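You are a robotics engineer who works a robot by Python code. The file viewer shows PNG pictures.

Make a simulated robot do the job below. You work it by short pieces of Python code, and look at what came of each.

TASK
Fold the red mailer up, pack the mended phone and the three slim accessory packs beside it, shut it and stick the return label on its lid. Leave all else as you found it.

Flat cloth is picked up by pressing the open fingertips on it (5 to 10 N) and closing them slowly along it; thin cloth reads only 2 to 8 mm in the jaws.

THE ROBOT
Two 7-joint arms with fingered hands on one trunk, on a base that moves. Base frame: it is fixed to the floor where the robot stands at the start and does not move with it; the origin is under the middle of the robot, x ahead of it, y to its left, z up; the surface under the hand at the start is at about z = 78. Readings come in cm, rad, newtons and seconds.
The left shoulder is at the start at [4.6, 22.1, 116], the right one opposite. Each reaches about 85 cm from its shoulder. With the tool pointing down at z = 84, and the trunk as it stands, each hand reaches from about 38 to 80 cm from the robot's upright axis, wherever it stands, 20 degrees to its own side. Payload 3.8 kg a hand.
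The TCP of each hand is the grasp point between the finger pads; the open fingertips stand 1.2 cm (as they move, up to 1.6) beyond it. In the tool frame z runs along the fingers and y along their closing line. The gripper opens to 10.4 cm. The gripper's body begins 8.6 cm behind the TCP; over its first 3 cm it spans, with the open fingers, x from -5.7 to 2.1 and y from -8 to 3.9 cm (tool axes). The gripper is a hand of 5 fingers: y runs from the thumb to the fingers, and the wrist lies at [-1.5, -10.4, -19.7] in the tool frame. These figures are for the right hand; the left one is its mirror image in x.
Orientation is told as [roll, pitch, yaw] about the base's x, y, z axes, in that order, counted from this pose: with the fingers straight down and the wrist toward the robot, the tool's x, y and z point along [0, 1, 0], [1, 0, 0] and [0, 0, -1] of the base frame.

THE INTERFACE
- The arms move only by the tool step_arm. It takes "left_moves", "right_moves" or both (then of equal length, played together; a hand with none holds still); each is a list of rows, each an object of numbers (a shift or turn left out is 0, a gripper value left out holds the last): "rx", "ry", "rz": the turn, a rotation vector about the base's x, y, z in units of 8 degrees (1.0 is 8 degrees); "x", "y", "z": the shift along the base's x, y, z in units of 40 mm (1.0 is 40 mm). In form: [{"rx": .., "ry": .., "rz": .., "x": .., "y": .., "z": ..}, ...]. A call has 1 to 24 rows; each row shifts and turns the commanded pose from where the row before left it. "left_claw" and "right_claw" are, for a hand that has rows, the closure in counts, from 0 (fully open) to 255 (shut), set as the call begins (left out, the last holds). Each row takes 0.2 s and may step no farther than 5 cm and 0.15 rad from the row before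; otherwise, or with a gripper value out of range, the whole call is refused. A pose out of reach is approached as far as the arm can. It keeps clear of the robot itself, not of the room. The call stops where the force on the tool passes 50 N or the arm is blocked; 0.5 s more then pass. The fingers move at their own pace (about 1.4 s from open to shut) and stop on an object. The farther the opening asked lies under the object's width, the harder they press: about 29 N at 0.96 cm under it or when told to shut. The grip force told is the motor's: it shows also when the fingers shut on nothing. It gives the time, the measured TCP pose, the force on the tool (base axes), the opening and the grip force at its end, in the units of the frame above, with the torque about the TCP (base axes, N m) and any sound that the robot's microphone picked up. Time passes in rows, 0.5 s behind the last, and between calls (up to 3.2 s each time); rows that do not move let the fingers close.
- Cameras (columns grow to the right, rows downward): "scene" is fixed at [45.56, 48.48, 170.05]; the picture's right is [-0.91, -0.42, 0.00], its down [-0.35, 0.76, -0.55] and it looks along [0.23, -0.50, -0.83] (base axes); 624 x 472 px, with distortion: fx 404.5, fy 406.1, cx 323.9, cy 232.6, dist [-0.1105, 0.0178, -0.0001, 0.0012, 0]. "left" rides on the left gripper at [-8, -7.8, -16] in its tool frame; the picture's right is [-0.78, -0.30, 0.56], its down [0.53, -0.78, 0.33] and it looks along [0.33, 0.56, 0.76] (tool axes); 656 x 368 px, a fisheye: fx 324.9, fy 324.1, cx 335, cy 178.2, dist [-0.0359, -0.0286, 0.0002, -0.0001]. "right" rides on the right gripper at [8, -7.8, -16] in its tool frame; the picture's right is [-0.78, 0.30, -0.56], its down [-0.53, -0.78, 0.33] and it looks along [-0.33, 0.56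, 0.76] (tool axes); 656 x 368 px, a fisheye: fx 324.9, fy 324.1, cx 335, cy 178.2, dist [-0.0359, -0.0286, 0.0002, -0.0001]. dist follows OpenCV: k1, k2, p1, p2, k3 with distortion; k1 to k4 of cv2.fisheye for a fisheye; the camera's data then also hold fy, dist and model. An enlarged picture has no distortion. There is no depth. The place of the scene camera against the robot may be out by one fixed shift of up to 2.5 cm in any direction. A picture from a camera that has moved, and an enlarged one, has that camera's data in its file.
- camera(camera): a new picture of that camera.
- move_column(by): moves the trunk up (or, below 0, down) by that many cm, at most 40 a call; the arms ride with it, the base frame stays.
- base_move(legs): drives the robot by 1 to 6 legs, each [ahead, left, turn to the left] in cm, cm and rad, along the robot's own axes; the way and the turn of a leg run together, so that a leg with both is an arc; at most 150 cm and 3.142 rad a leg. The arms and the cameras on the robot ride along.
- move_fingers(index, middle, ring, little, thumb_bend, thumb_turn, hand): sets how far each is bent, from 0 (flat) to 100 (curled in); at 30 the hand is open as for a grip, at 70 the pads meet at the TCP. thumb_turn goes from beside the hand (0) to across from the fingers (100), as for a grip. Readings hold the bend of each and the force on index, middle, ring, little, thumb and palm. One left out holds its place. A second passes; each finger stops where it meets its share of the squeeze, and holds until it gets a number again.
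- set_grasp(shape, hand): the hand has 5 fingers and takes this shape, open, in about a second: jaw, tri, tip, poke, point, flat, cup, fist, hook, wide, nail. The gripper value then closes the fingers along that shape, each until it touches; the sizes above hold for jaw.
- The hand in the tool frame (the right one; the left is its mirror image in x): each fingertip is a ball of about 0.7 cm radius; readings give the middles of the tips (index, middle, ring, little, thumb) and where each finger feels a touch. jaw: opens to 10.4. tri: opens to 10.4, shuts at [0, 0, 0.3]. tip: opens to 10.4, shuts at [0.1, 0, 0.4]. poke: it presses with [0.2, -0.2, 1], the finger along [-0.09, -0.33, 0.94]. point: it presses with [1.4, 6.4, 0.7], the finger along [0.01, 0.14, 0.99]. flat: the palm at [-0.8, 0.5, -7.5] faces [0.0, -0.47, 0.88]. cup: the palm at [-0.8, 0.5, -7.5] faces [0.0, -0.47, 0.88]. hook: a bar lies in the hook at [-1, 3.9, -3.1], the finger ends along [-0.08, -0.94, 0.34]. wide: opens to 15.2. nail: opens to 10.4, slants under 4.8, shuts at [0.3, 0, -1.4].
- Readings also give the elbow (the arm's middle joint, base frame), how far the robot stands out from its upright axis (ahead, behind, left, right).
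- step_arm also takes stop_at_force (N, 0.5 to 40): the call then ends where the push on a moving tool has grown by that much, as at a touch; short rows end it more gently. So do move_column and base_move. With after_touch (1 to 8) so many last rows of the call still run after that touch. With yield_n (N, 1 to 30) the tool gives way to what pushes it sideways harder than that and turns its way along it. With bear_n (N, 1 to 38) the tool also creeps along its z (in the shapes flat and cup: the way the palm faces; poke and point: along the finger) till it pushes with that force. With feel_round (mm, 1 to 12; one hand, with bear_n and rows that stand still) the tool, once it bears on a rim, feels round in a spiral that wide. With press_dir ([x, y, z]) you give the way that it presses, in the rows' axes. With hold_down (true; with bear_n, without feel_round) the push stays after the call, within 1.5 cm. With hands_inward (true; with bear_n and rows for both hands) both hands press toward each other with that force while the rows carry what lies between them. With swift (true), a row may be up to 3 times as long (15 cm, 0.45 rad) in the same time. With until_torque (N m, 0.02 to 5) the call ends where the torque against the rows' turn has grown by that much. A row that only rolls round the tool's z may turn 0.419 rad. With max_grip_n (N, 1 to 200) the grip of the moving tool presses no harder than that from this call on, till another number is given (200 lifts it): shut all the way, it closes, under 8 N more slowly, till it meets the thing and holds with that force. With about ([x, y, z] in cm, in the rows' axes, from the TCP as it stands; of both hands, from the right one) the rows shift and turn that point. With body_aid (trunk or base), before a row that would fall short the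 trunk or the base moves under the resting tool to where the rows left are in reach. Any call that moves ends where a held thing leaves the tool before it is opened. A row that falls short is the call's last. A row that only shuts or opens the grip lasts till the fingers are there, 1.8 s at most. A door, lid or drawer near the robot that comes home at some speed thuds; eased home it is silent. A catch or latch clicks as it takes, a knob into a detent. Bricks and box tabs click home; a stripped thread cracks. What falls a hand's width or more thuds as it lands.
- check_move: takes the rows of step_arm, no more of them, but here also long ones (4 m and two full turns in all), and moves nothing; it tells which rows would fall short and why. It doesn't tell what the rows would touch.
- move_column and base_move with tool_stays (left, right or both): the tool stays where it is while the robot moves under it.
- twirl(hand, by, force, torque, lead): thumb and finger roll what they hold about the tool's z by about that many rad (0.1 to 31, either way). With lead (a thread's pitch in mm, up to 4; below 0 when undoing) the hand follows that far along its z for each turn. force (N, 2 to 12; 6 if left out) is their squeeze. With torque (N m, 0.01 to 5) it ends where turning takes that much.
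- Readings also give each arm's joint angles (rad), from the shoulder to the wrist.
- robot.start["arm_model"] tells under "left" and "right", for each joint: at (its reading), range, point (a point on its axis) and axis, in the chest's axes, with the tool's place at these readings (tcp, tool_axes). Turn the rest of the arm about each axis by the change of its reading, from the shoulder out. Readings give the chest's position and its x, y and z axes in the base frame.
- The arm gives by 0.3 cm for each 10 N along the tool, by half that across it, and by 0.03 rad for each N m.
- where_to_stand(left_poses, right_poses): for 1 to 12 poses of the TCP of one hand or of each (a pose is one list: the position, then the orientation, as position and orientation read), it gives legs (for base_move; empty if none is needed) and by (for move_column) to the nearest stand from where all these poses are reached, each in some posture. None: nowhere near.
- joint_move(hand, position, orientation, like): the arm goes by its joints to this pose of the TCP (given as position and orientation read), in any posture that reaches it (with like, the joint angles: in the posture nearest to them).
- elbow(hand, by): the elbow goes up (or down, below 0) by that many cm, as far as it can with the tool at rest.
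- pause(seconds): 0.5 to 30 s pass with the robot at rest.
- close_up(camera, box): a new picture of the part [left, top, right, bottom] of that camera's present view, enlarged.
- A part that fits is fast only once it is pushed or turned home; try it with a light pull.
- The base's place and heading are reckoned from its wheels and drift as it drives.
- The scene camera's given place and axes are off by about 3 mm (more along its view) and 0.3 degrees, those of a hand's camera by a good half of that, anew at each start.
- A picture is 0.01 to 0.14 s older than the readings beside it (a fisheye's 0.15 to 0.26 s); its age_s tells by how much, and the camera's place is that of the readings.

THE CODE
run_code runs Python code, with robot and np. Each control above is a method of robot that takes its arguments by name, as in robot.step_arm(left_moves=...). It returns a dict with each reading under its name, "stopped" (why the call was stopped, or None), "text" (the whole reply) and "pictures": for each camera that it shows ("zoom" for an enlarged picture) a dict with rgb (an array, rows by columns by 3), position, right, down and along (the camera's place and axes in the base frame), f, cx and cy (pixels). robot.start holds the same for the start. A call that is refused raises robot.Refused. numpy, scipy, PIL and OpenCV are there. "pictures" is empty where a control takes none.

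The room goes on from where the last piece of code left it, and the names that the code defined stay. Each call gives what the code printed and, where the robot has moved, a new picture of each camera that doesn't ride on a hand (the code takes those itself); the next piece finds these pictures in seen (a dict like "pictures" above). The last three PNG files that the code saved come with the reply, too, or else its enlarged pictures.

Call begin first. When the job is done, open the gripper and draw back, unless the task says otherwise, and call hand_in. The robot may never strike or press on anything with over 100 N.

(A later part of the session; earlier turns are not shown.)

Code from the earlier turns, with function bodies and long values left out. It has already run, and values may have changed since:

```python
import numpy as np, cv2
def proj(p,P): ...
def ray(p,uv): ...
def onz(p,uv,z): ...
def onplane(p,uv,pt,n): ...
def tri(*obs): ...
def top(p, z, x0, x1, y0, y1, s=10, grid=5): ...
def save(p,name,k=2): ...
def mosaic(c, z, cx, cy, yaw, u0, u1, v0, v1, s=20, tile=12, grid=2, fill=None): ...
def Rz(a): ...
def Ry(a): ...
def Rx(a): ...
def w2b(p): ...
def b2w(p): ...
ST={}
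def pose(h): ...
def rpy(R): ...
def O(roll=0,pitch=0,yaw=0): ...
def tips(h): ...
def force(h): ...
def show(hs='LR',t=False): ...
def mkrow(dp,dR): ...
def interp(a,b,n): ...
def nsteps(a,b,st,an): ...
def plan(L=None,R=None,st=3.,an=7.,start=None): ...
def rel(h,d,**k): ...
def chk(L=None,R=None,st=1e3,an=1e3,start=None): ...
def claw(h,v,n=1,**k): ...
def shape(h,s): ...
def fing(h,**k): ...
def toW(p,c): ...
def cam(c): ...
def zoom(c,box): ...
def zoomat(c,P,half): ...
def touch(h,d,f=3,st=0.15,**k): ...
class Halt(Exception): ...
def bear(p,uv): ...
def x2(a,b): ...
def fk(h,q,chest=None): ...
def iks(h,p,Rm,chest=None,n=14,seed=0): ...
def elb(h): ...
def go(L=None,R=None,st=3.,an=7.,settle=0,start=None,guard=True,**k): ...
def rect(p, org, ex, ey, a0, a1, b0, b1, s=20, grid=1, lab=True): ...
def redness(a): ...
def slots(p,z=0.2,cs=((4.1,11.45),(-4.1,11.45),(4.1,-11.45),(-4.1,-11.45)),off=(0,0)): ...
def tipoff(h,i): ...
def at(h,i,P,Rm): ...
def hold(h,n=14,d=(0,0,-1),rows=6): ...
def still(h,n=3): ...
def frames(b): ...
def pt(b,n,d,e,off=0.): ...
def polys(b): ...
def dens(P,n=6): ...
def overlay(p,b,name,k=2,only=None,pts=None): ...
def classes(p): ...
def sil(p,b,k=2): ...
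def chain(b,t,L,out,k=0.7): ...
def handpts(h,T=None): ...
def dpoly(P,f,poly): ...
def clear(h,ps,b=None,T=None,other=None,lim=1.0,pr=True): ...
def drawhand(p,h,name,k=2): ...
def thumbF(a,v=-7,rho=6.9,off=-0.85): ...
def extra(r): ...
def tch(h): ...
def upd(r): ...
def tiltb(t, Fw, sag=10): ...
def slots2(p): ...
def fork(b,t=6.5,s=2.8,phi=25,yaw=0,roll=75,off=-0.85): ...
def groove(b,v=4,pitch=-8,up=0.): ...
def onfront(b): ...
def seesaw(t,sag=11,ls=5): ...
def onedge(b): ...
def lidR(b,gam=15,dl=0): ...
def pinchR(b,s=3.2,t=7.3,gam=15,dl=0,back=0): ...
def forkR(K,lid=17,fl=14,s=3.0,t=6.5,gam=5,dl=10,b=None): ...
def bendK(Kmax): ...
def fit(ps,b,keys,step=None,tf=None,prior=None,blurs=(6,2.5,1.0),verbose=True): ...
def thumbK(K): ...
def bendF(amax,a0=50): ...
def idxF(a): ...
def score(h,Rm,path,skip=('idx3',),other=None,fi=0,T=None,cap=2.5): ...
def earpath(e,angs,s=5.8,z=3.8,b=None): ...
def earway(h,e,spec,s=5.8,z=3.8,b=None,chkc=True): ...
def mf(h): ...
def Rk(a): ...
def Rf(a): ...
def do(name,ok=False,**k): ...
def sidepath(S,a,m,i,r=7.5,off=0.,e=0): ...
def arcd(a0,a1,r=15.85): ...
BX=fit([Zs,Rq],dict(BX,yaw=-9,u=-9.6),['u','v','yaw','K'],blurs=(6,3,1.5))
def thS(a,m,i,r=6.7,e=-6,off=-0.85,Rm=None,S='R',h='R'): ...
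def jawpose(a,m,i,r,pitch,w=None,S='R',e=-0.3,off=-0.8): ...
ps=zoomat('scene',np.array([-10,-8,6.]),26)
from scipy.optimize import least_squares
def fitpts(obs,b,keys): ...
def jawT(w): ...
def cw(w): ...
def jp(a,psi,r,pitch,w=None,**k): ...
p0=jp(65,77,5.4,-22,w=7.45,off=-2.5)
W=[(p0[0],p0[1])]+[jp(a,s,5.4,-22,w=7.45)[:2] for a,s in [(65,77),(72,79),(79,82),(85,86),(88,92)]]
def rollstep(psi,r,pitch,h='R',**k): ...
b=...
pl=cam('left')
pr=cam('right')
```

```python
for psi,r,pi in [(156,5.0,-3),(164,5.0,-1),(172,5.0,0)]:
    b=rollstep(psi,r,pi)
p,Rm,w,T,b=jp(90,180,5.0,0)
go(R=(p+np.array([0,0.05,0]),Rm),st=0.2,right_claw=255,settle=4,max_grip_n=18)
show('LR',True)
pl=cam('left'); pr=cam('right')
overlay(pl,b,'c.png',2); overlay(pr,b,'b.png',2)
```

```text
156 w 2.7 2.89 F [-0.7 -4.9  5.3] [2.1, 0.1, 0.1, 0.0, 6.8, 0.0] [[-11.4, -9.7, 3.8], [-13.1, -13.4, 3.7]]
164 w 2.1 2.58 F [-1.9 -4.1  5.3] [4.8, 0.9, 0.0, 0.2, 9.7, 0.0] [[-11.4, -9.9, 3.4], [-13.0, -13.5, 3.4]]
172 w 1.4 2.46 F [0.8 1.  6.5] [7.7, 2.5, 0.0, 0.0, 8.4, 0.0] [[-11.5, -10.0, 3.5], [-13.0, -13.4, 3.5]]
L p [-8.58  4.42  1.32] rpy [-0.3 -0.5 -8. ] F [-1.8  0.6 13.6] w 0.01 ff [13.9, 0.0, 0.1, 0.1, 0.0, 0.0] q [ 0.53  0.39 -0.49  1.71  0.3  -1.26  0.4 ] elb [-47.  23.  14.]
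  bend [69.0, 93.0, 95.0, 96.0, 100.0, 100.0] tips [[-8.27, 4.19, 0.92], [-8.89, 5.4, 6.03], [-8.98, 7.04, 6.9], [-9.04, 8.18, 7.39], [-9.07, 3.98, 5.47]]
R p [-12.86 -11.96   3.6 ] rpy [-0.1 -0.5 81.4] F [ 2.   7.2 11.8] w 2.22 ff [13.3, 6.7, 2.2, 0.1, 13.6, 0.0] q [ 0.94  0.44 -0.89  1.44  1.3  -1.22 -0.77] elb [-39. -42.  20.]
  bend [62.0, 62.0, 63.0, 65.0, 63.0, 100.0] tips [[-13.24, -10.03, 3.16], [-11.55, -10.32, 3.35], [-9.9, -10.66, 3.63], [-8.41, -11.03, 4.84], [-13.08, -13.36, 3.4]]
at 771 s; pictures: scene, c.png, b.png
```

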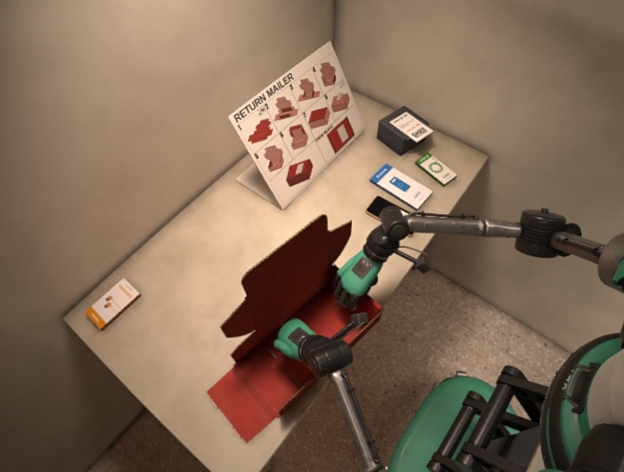

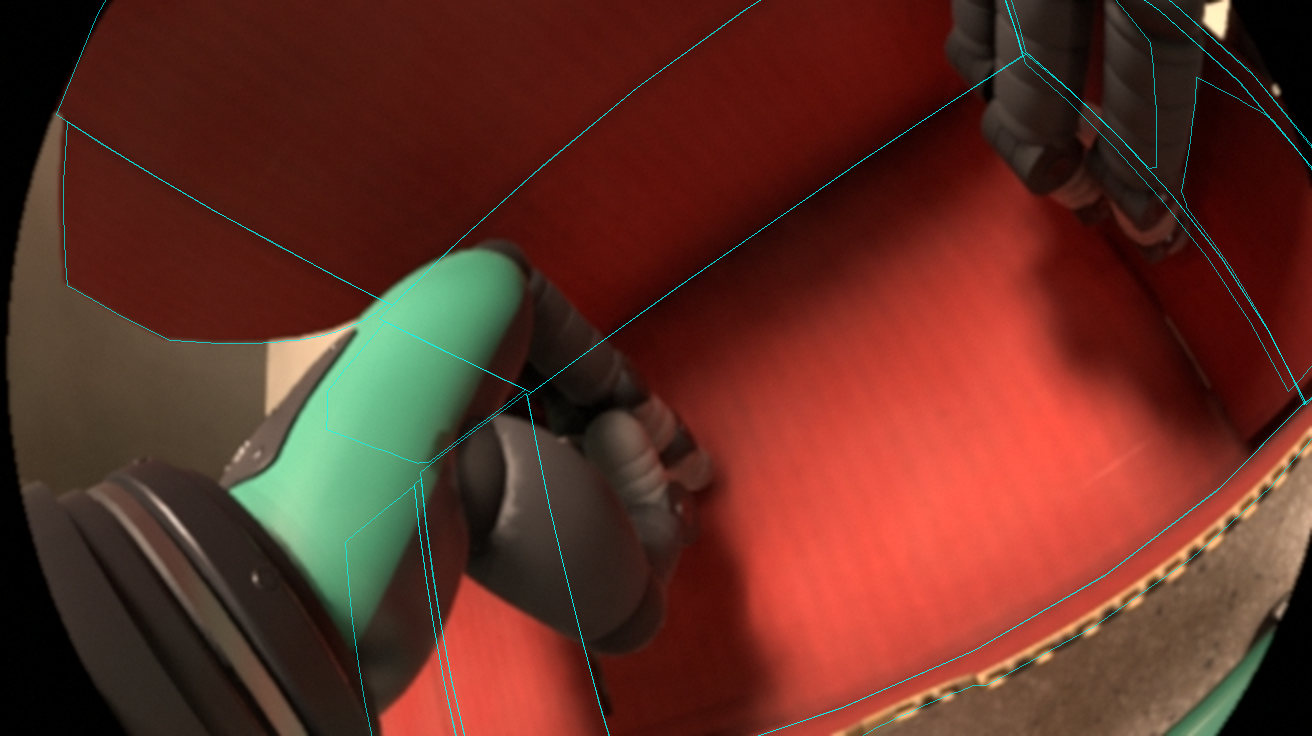

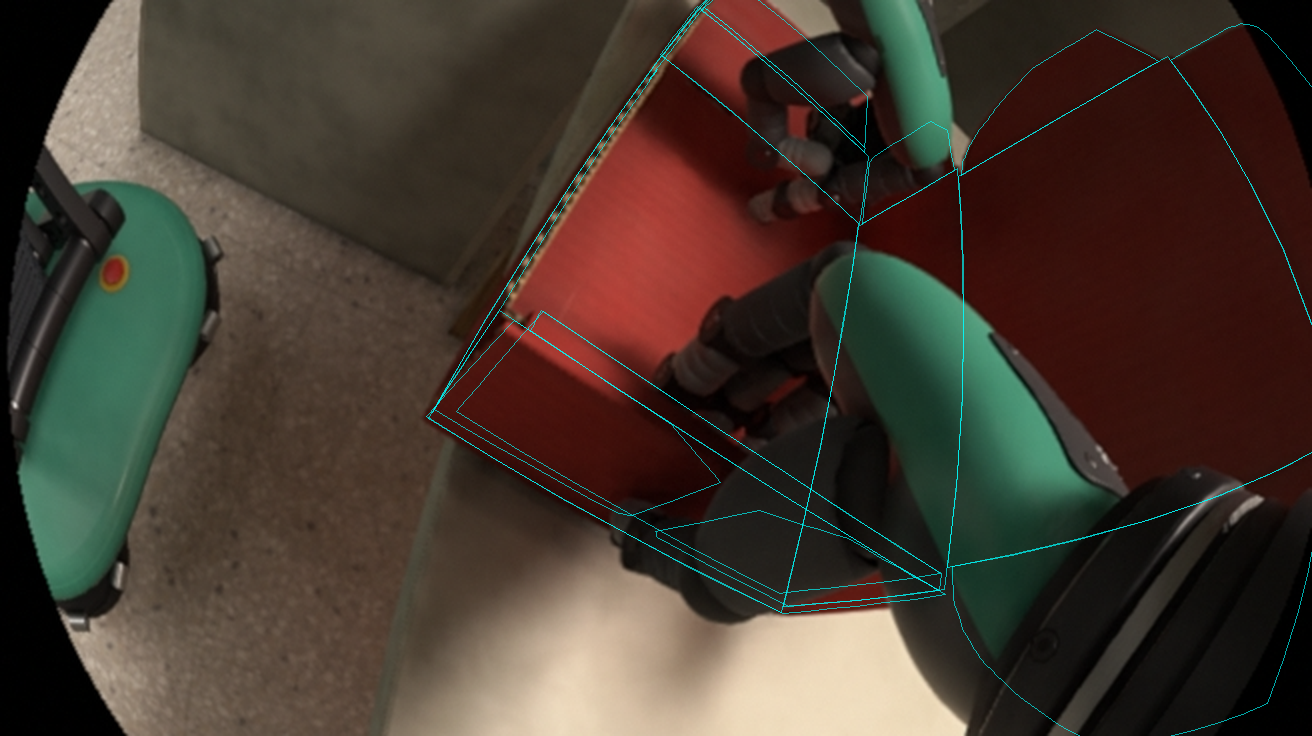

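```python
z0=zoomat('left',pt(BX,'base',-3,-10.5),7); overlay(z0,b,'a.png',1.5)
for i in range(5):
    rel('R',[0,0.06,0.12],settle=1)
    print(pose('R')[0],'w',ST['right_gripper_width'],force('R').round(1),ST['right_finger forces'])
    if force('R')[2]<-4 or ST['right_gripper_width']<1.0: break
z1=zoomat('left',pt(BX,'base',-3,-10.5),7); overlay(z1,b,'b.png',1.5)
z2=zoomat('right',pt(BX,'base',-5,-12,7),6); overlay(z2,b,'c.png',1.5)
```

```text
[-12.91 -11.95   3.61] w 2.19 [4.5 5.5 9.8] [12.8, 6.9, 2.2, 0.1, 13.5, 0.1]
[-12.89 -11.95   3.62] w 2.19 [2.9 5.9 9.4] [12.6, 6.7, 2.1, 0.1, 13.2, 0.0]
[-12.91 -11.94   3.63] w 2.23 [4.4 6.6 5.3] [11.6, 6.5, 1.7, 0.0, 12.3, 0.0]
[-12.92 -11.94   3.64] w 2.23 [3.9 6.2 3.4] [11.1, 6.2, 1.6, 0.0, 12.0, 0.0]
[-12.98 -11.92   3.75] w 2.23 [3.8 4.9 1.3] [10.6, 5.3, 1.4, 0.1, 11.8, 0.0]
at 774 s; pictures: scene, a.png, b.png, c.png
```

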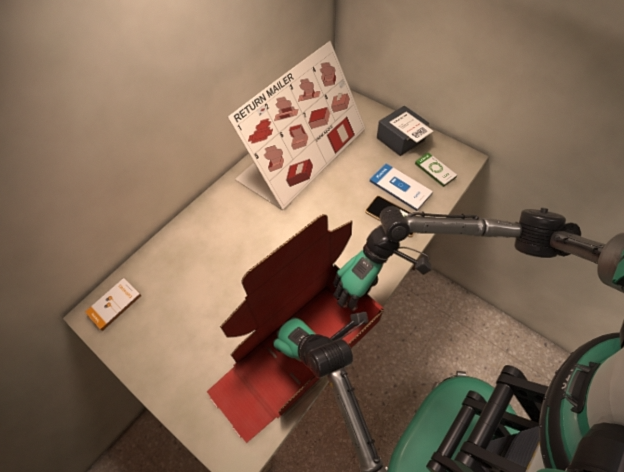

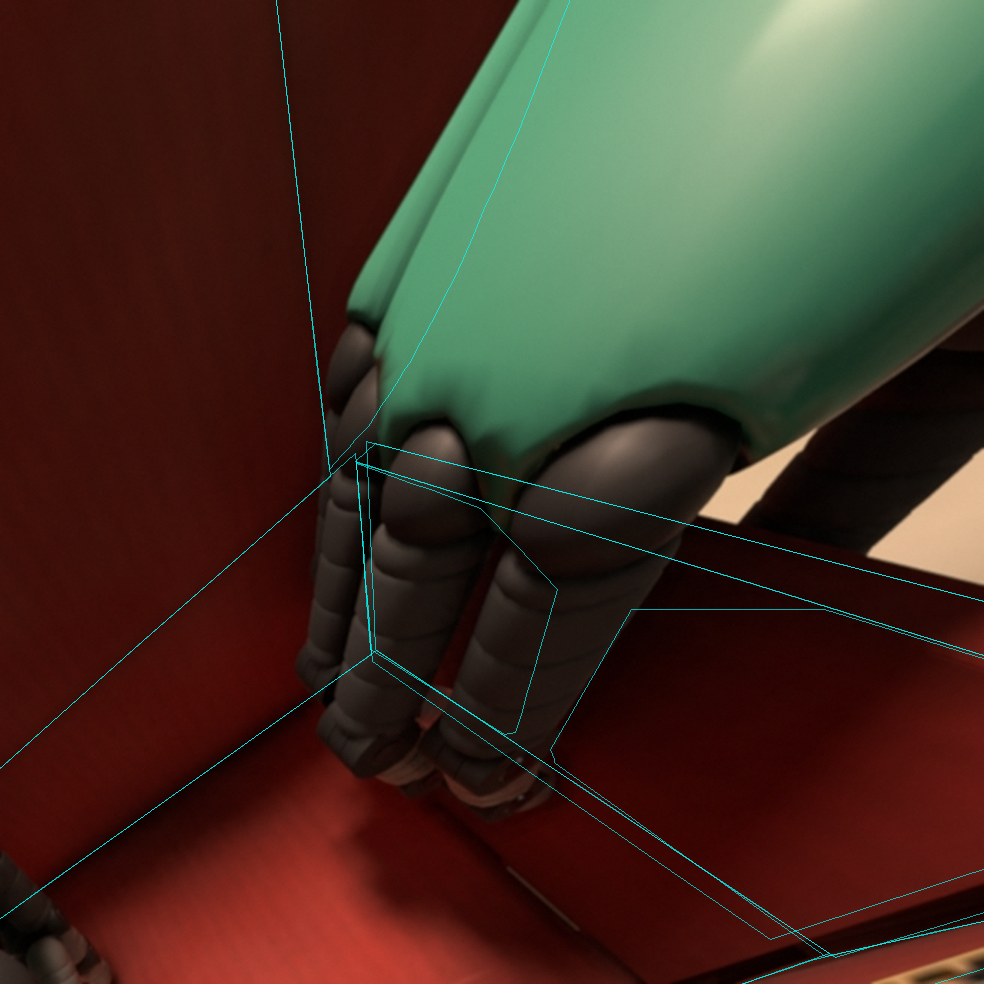

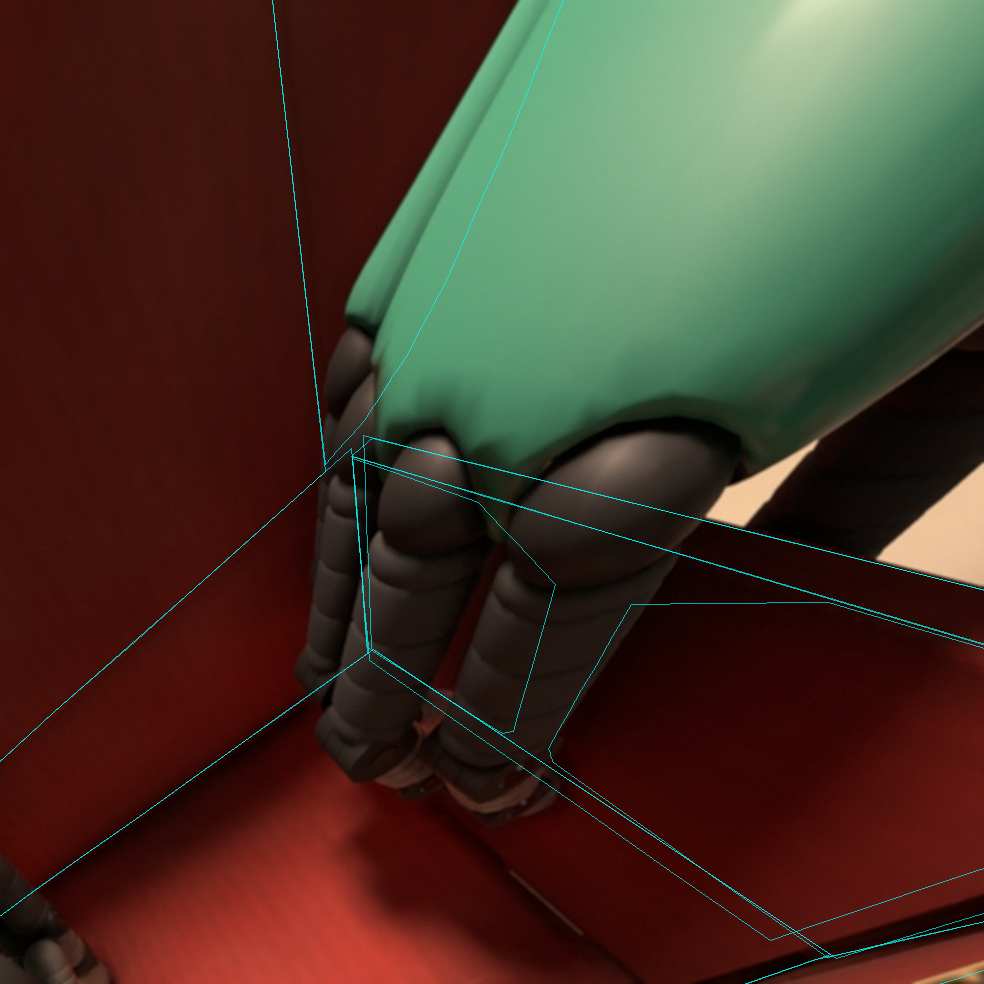

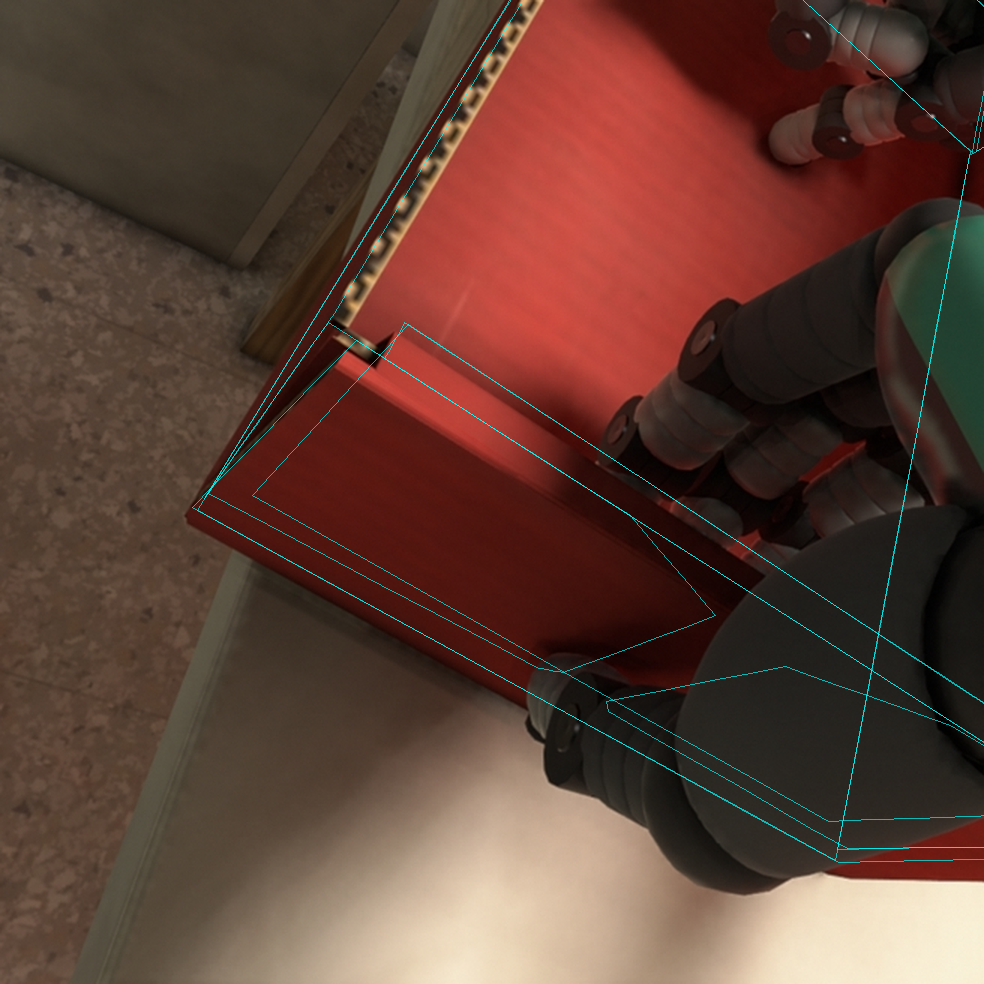

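```python
def bright(p,name,k=1.5,g=0.55):
    a=(255*(p['rgb']/255.)**g).astype(np.uint8); save(dict(rgb=a),name,k)
z2=zoomat('right',pt(BX,'base',-7.3,-11.7,7.5),1.8); bright(z2,'a.png')
z1=zoomat('left',pt(BX,'base',-6.5,-11,5),4.5); bright(z1,'b.png')
z3=zoomat('scene',pt(BX,'base',-4,-11,4),7); bright(z3,'c.png')
print(z2['rgb'].shape,z1['rgb'].shape,z2['position'],z1['position'])
```

```text
(656, 656, 3) (656, 656, 3) [-21.96 -18.29  19.68] [-17.51  -2.3   17.21]
at 774 s; pictures: a.png, b.png, c.png
```

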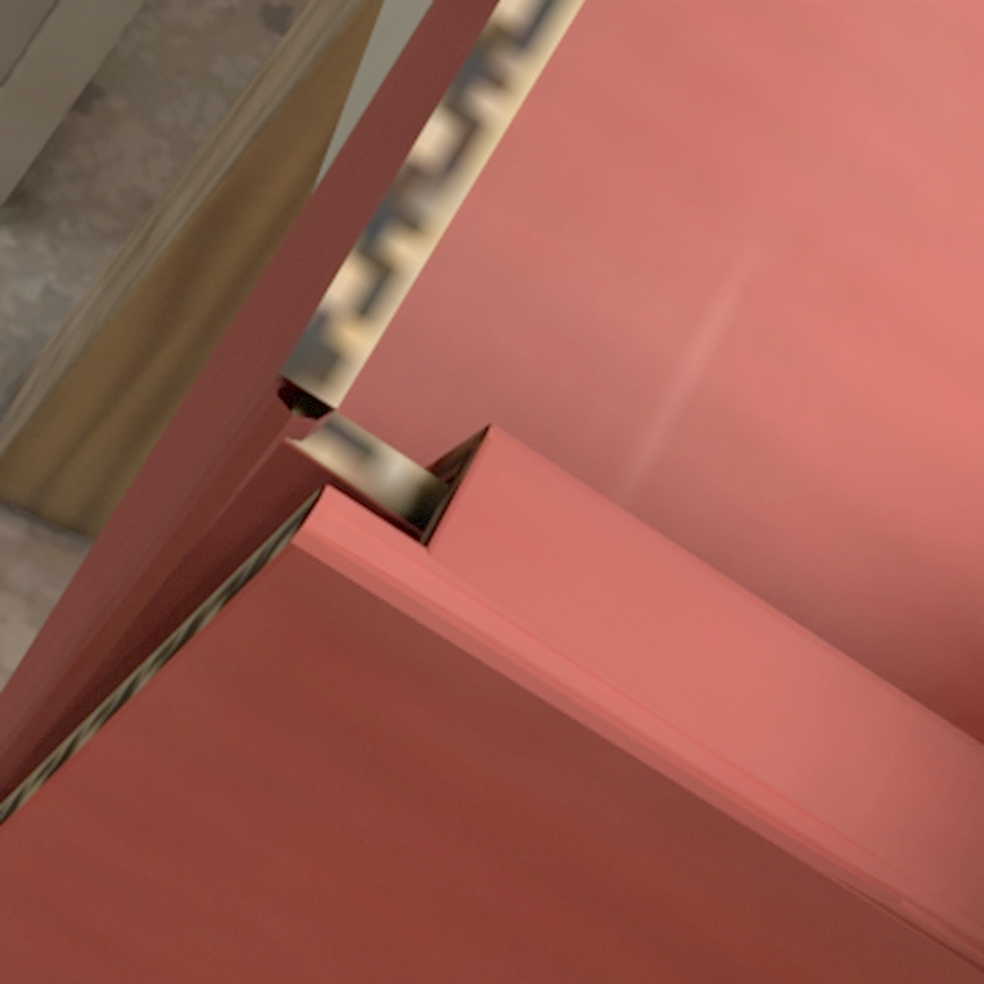

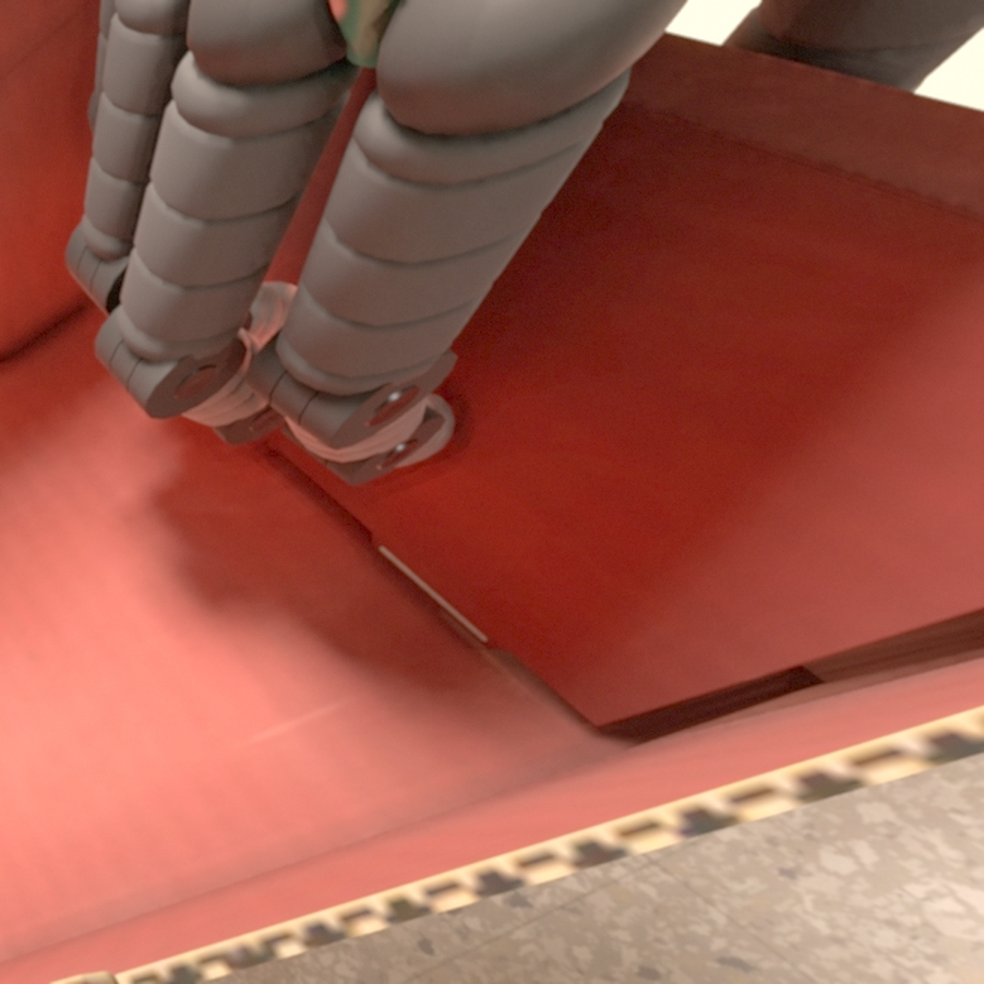

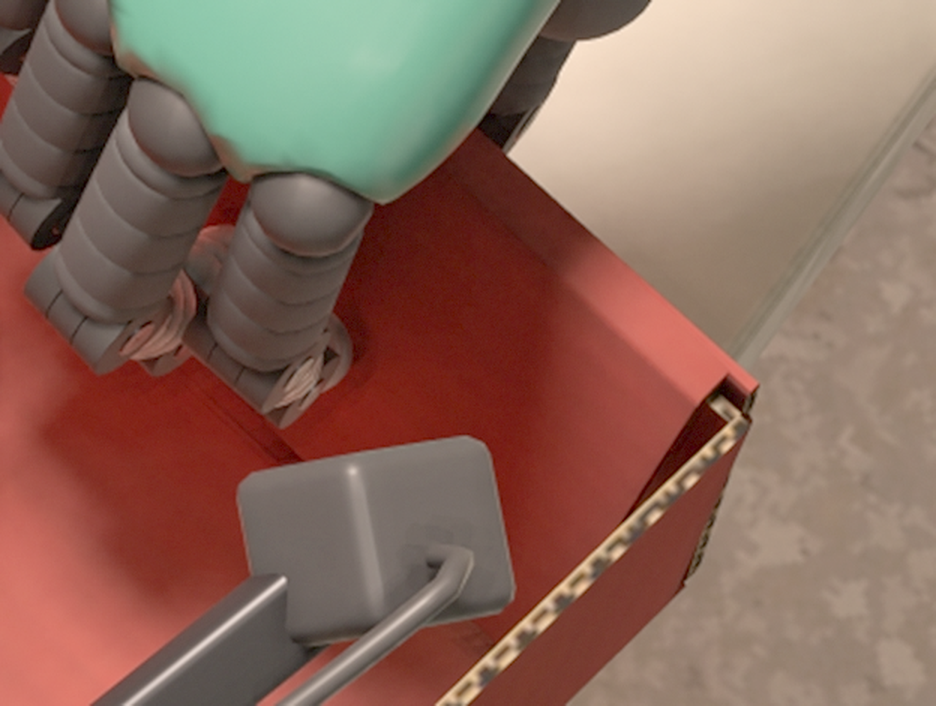

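```python
claw('R',cw(3.3),3)
print('w',ST['right_gripper_width'],force('R').round(1),ST['right_finger forces'])
Rm=O(0,0,BX['yaw']+90)
pc=pt(BX,'base',-1.3,-11.0,2.2)
go(R=(pc,Rm),st=0.4); print(pose('R')[0],'w',ST['right_gripper_width'],force('R').round(1),ST['right_finger forces'])
for vv,pi,w in [(-11.3,-2,2.4),(-11.5,-5,1.7),(-11.7,-8,0)]:
    go(R=(pt(BX,'base',-1.3,vv,2.3),O(0,pi,BX['yaw']+90)),st=0.15,an=1.0,right_claw=cw(w),max_grip_n=25,settle=3)
    print(pose('R')[0],'w',ST['right_gripper_width'],force('R').round(1),ST['right_finger forces'])
z1=zoomat('left',pt(BX,'base',-4.5,-11,4),6); bright(z1,'b.png')
```

```text
w 3.45 [1.1 1.3 0.2] [0.7, 0.6, 0.0, 0.0, 0.0, 0.0]
[-13.03 -11.72   2.31] w 3.17 [-0.2  2.5  2.4] [1.8, 1.1, 0.1, 0.0, 0.0, 0.1]
[-12.69 -11.98   2.22] w 2.62 [-2.   3.6  0.3] [2.9, 0.0, 1.2, 0.0, 0.9, 0.0]
[-12.59 -12.08   2.43] w 1.64 [-0.8  0.7 -1.4] [3.6, 0.7, 0.6, 0.3, 5.3, 0.0]
[-12.77 -12.61   2.22] w 1.02 [ 0.4 -3.2 -3. ] [12.0, 3.1, 1.3, 0.5, 19.8, 0.0]
at 783 s; pictures: scene, b.png
```

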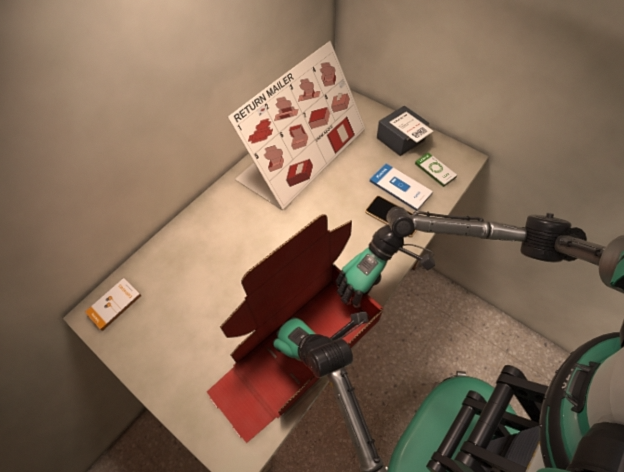

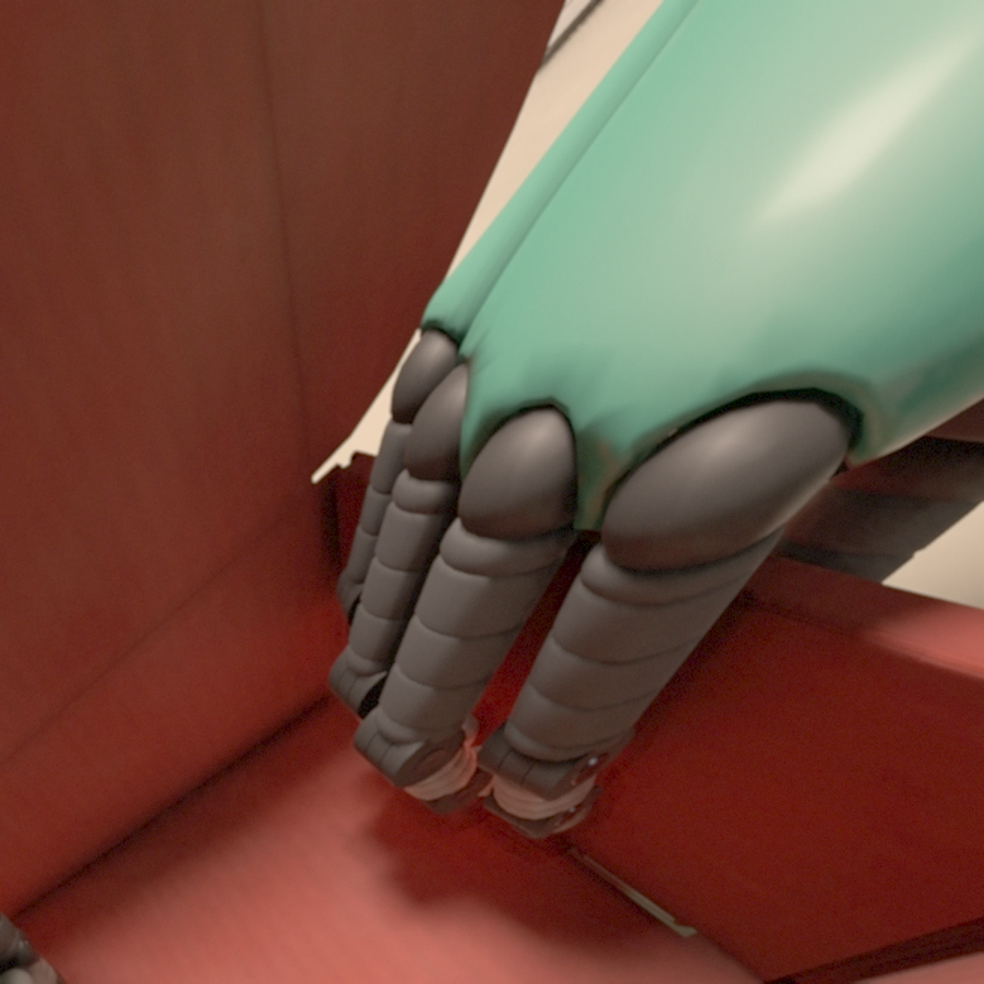

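```python
print(ST['text'])
z1=zoomat('left',pt(BX,'base',-3.8,-11.4,0.2),2.6); bright(z1,'a.png')
r=claw('R',255,4,max_grip_n=35)
print(pose('R')[0],'w',ST['right_gripper_width'],force('R').round(1),ST['right_finger forces'],ST['right_fingertips'])
z1=zoomat('left',pt(BX,'base',-3.8,-11.4,0.2),2.6); bright(z1,'b.png')
z2=zoomat('right',pt(BX,'base',-7.3,-11.7,7.5),2.5); bright(z2,'c.png')
```

```text
clock: 782.9
left_position: [63.01, 23.88, 79.41]
left_orientation: [-0.002, -0.009, -0.353]
left_ft_force: [-0.2, 1.1, 14.6]
left_mean force: [-0.14, 1.29, 14.85]
left_still pressing with: 14
left_torque: [-0.09, -0.09, -0.02]
left_gripper_width: 0.01
left_gripper_force: 0.1
left_shape: poke
left_bend: [70.0, 93.0, 95.0, 96.0, 100.0, 100.0]
left_finger forces: [14.6, 0.0, 0.1, 0.0, 0.0, 0.0]
left_fingertips: [[-0.22, 0.16, 0.46], [0.9, -0.4, -4.72], [2.51, -0.71, -5.6], [3.63, -0.92, -6.1], [-0.53, -0.38, -4.15]]
left_touch: [[-0.54, 0.7, 1.11], -, -, -, -]
left_joint angles: [0.531, 0.389, -0.489, 1.71, 0.297, -1.267, 0.396]
left_elbow: [29.19, 49.92, 91.65]
right_position: [55.33, 8.21, 80.22]
right_orientation: [0.011, -0.14, 1.198]
right_ft_force: [-0.3, -3.2, -3.0]
right_mean force: [-0.03, -3.37, -3.23]
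right_torque: [0.03, 0.0, 0.01]
right_gripper_width: 1.02
right_gripper_force: 24.8
right_shape: jaw
right_bend: [68.0, 68.0, 67.0, 67.0, 66.0, 100.0]
right_finger forces: [12.0, 3.1, 1.3, 0.5, 19.8, 0.0]
right_fingertips: [[0.76, 0.98, 0.44], [-1.04, 1.08, 0.27], [-2.69, 1.19, -0.13], [-4.29, 1.37, -1.22], [0.0, -0.87, 0.1]]
right_touch: [[0.65, 0.63, 0.3], [-1.07, 0.6, 0.09], [-2.69, 0.67, -0.06], [-4.3, 0.71, -1.31], [0.02, -0.29, 0.15]]
right_joint angles: [0.852, 0.471, -0.817, 1.421, 1.398, -1.15, -0.897]
right_elbow: [21.11, -15.26, 96.88]
right joints allow a turn about the tool's z of: [2.793, -1.571]
trunk travel left (down, up): [-23.6, 22.0]
robot x, y, heading: [5.1, 22.79, -0.224]
stands out: [60.9, 36.6, 39.3, 41.5]
chest position: [5.44, 22.4, 116.48]
chest axes: [[0.9685, -0.2143, -0.1268], [0.2161, 0.9764, 0.0006], [0.1236, -0.028, 0.9919]]
stops so far: 3
[-12.97 -12.45   2.27] w 0.91 [-1.4 -1.7 -2.6] [13.3, 4.5, 1.6, 1.6, 24.1, 0.1] [[0.21, 1.01, 0.32], [-1.04, 1.08, 0.27], [-2.69, 1.19, -0.13], [-4.3, 1.21, -1.17], [-0.12, -0.74, 0.12]]
at 784 s; pictures: scene, a.png, b.png, c.png
```

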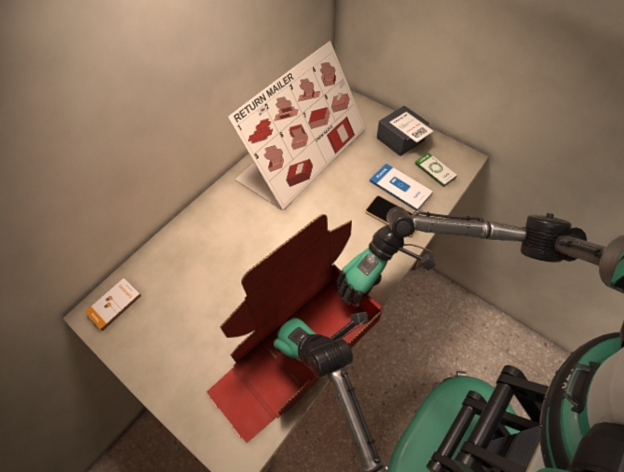

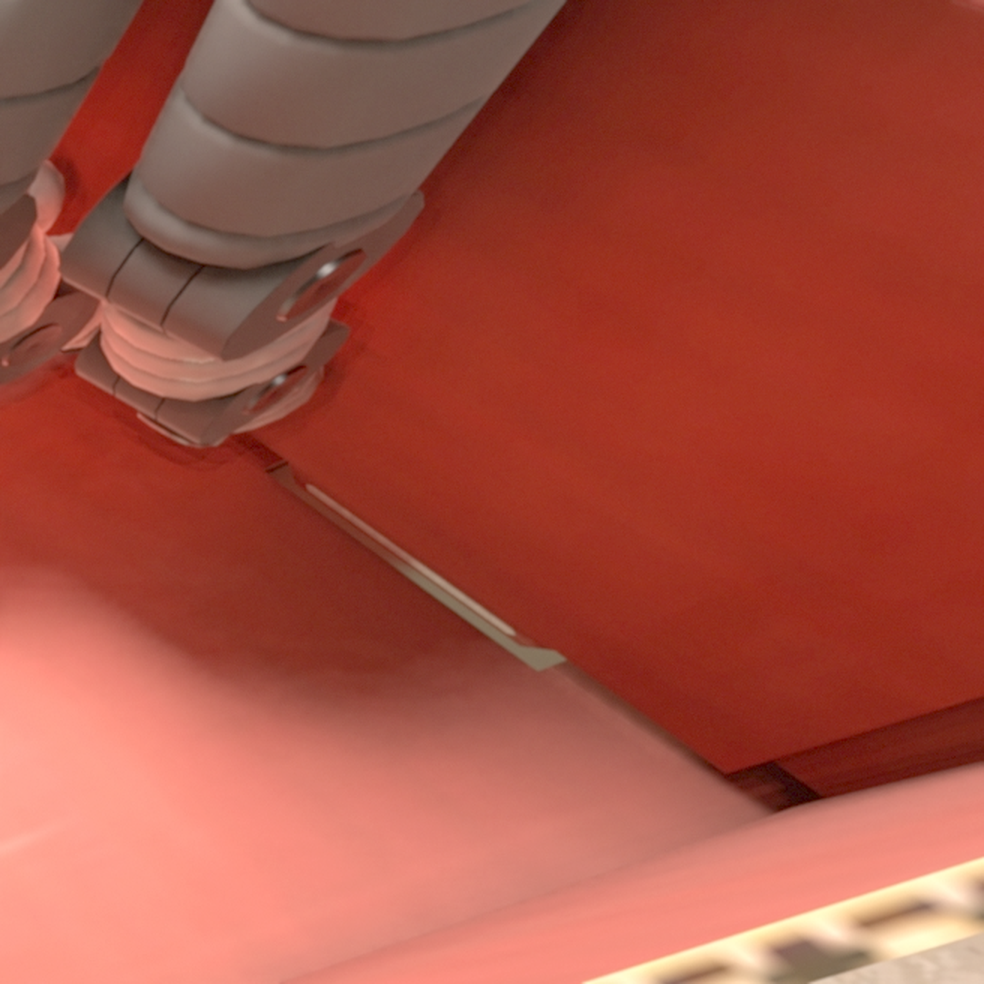

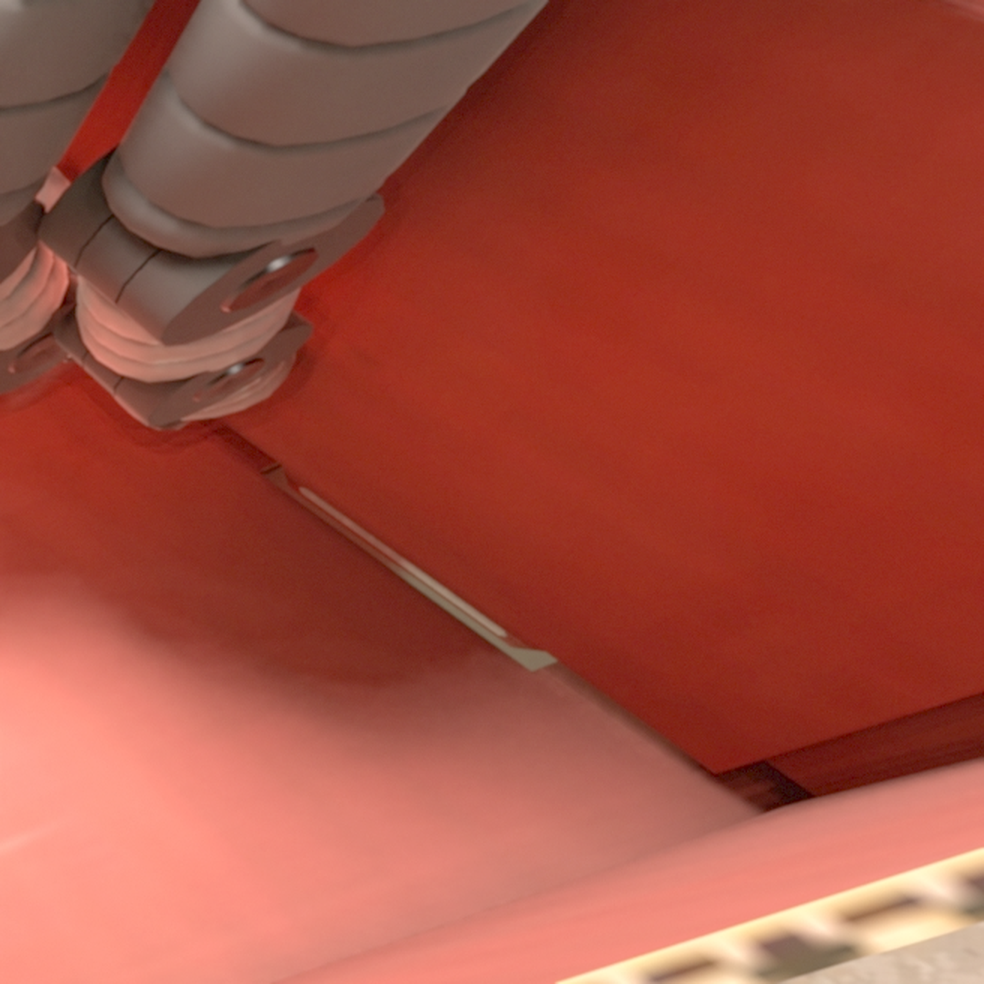

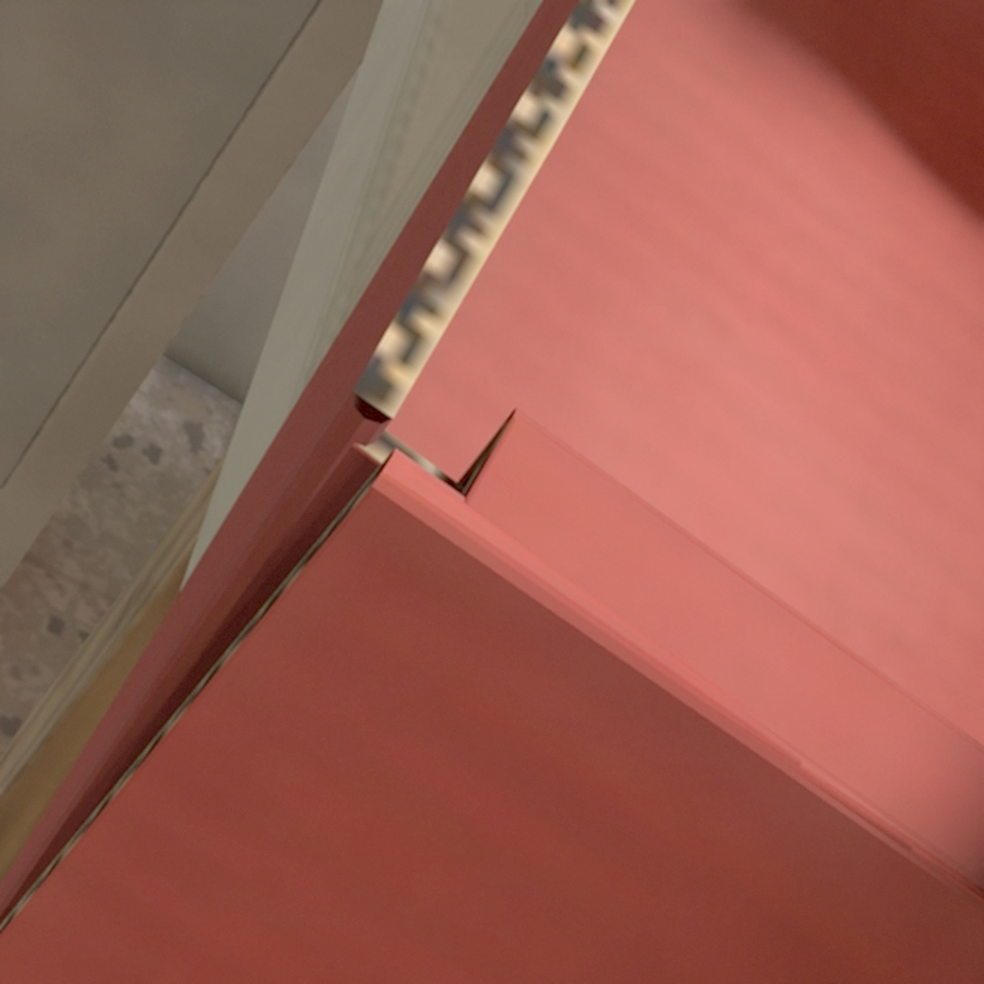

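```python
p=pose('R')[0]
for pi,dz in [(-4,-0.15),(0,-0.3),(3,-0.4)]:
    r=go(R=(p+np.array([0,0,dz]),O(0,pi,BX['yaw']+90)),st=0.1,an=1.0,settle=2)
    print(pose('R')[0],'w',ST['right_gripper_width'],force('R').round(1),ST['right_finger forces'])
z1=zoomat('left',pt(BX,'base',-3.8,-11.4,0.2),2.6); bright(z1,'a.png')
r=claw('R',cw(2.2),4)
print(pose('R')[0],'w',ST['right_gripper_width'],force('R').round(1),ST['right_finger forces'])
z1=zoomat('left',pt(BX,'base',-3.8,-11.4,0.2),2.6); bright(z1,'b.png')
z2=zoomat('right',pt(BX,'base',-7.3,-11.7,7.5),2.5); bright(z2,'c.png')
```

```text
[-12.88 -12.54   2.2 ] w 0.79 [ 1.2 -2.4 -1.3] [15.2, 4.3, 1.4, 1.5, 24.9, 0.0]
[-12.91 -12.36   2.31] w 0.81 [ 0.1 -3.2  2.5] [14.5, 4.7, 0.9, 1.1, 24.6, 0.1]
[step_arm] heard: click, click
[-12.81 -12.34   2.27] w 0.72 [ 2.8 -2.4 10. ] [20.2, 4.8, 0.5, 0.8, 28.2, 0.0]
[step_arm] heard: click, click, click, click
[-12.87 -12.53   2.29] w 2.34 [ 0.1 -0.7  0.5] [0.0, 0.0, 0.0, 0.0, 0.0, 0.0]
at 792 s; pictures: scene, a.png, b.png, c.png
```

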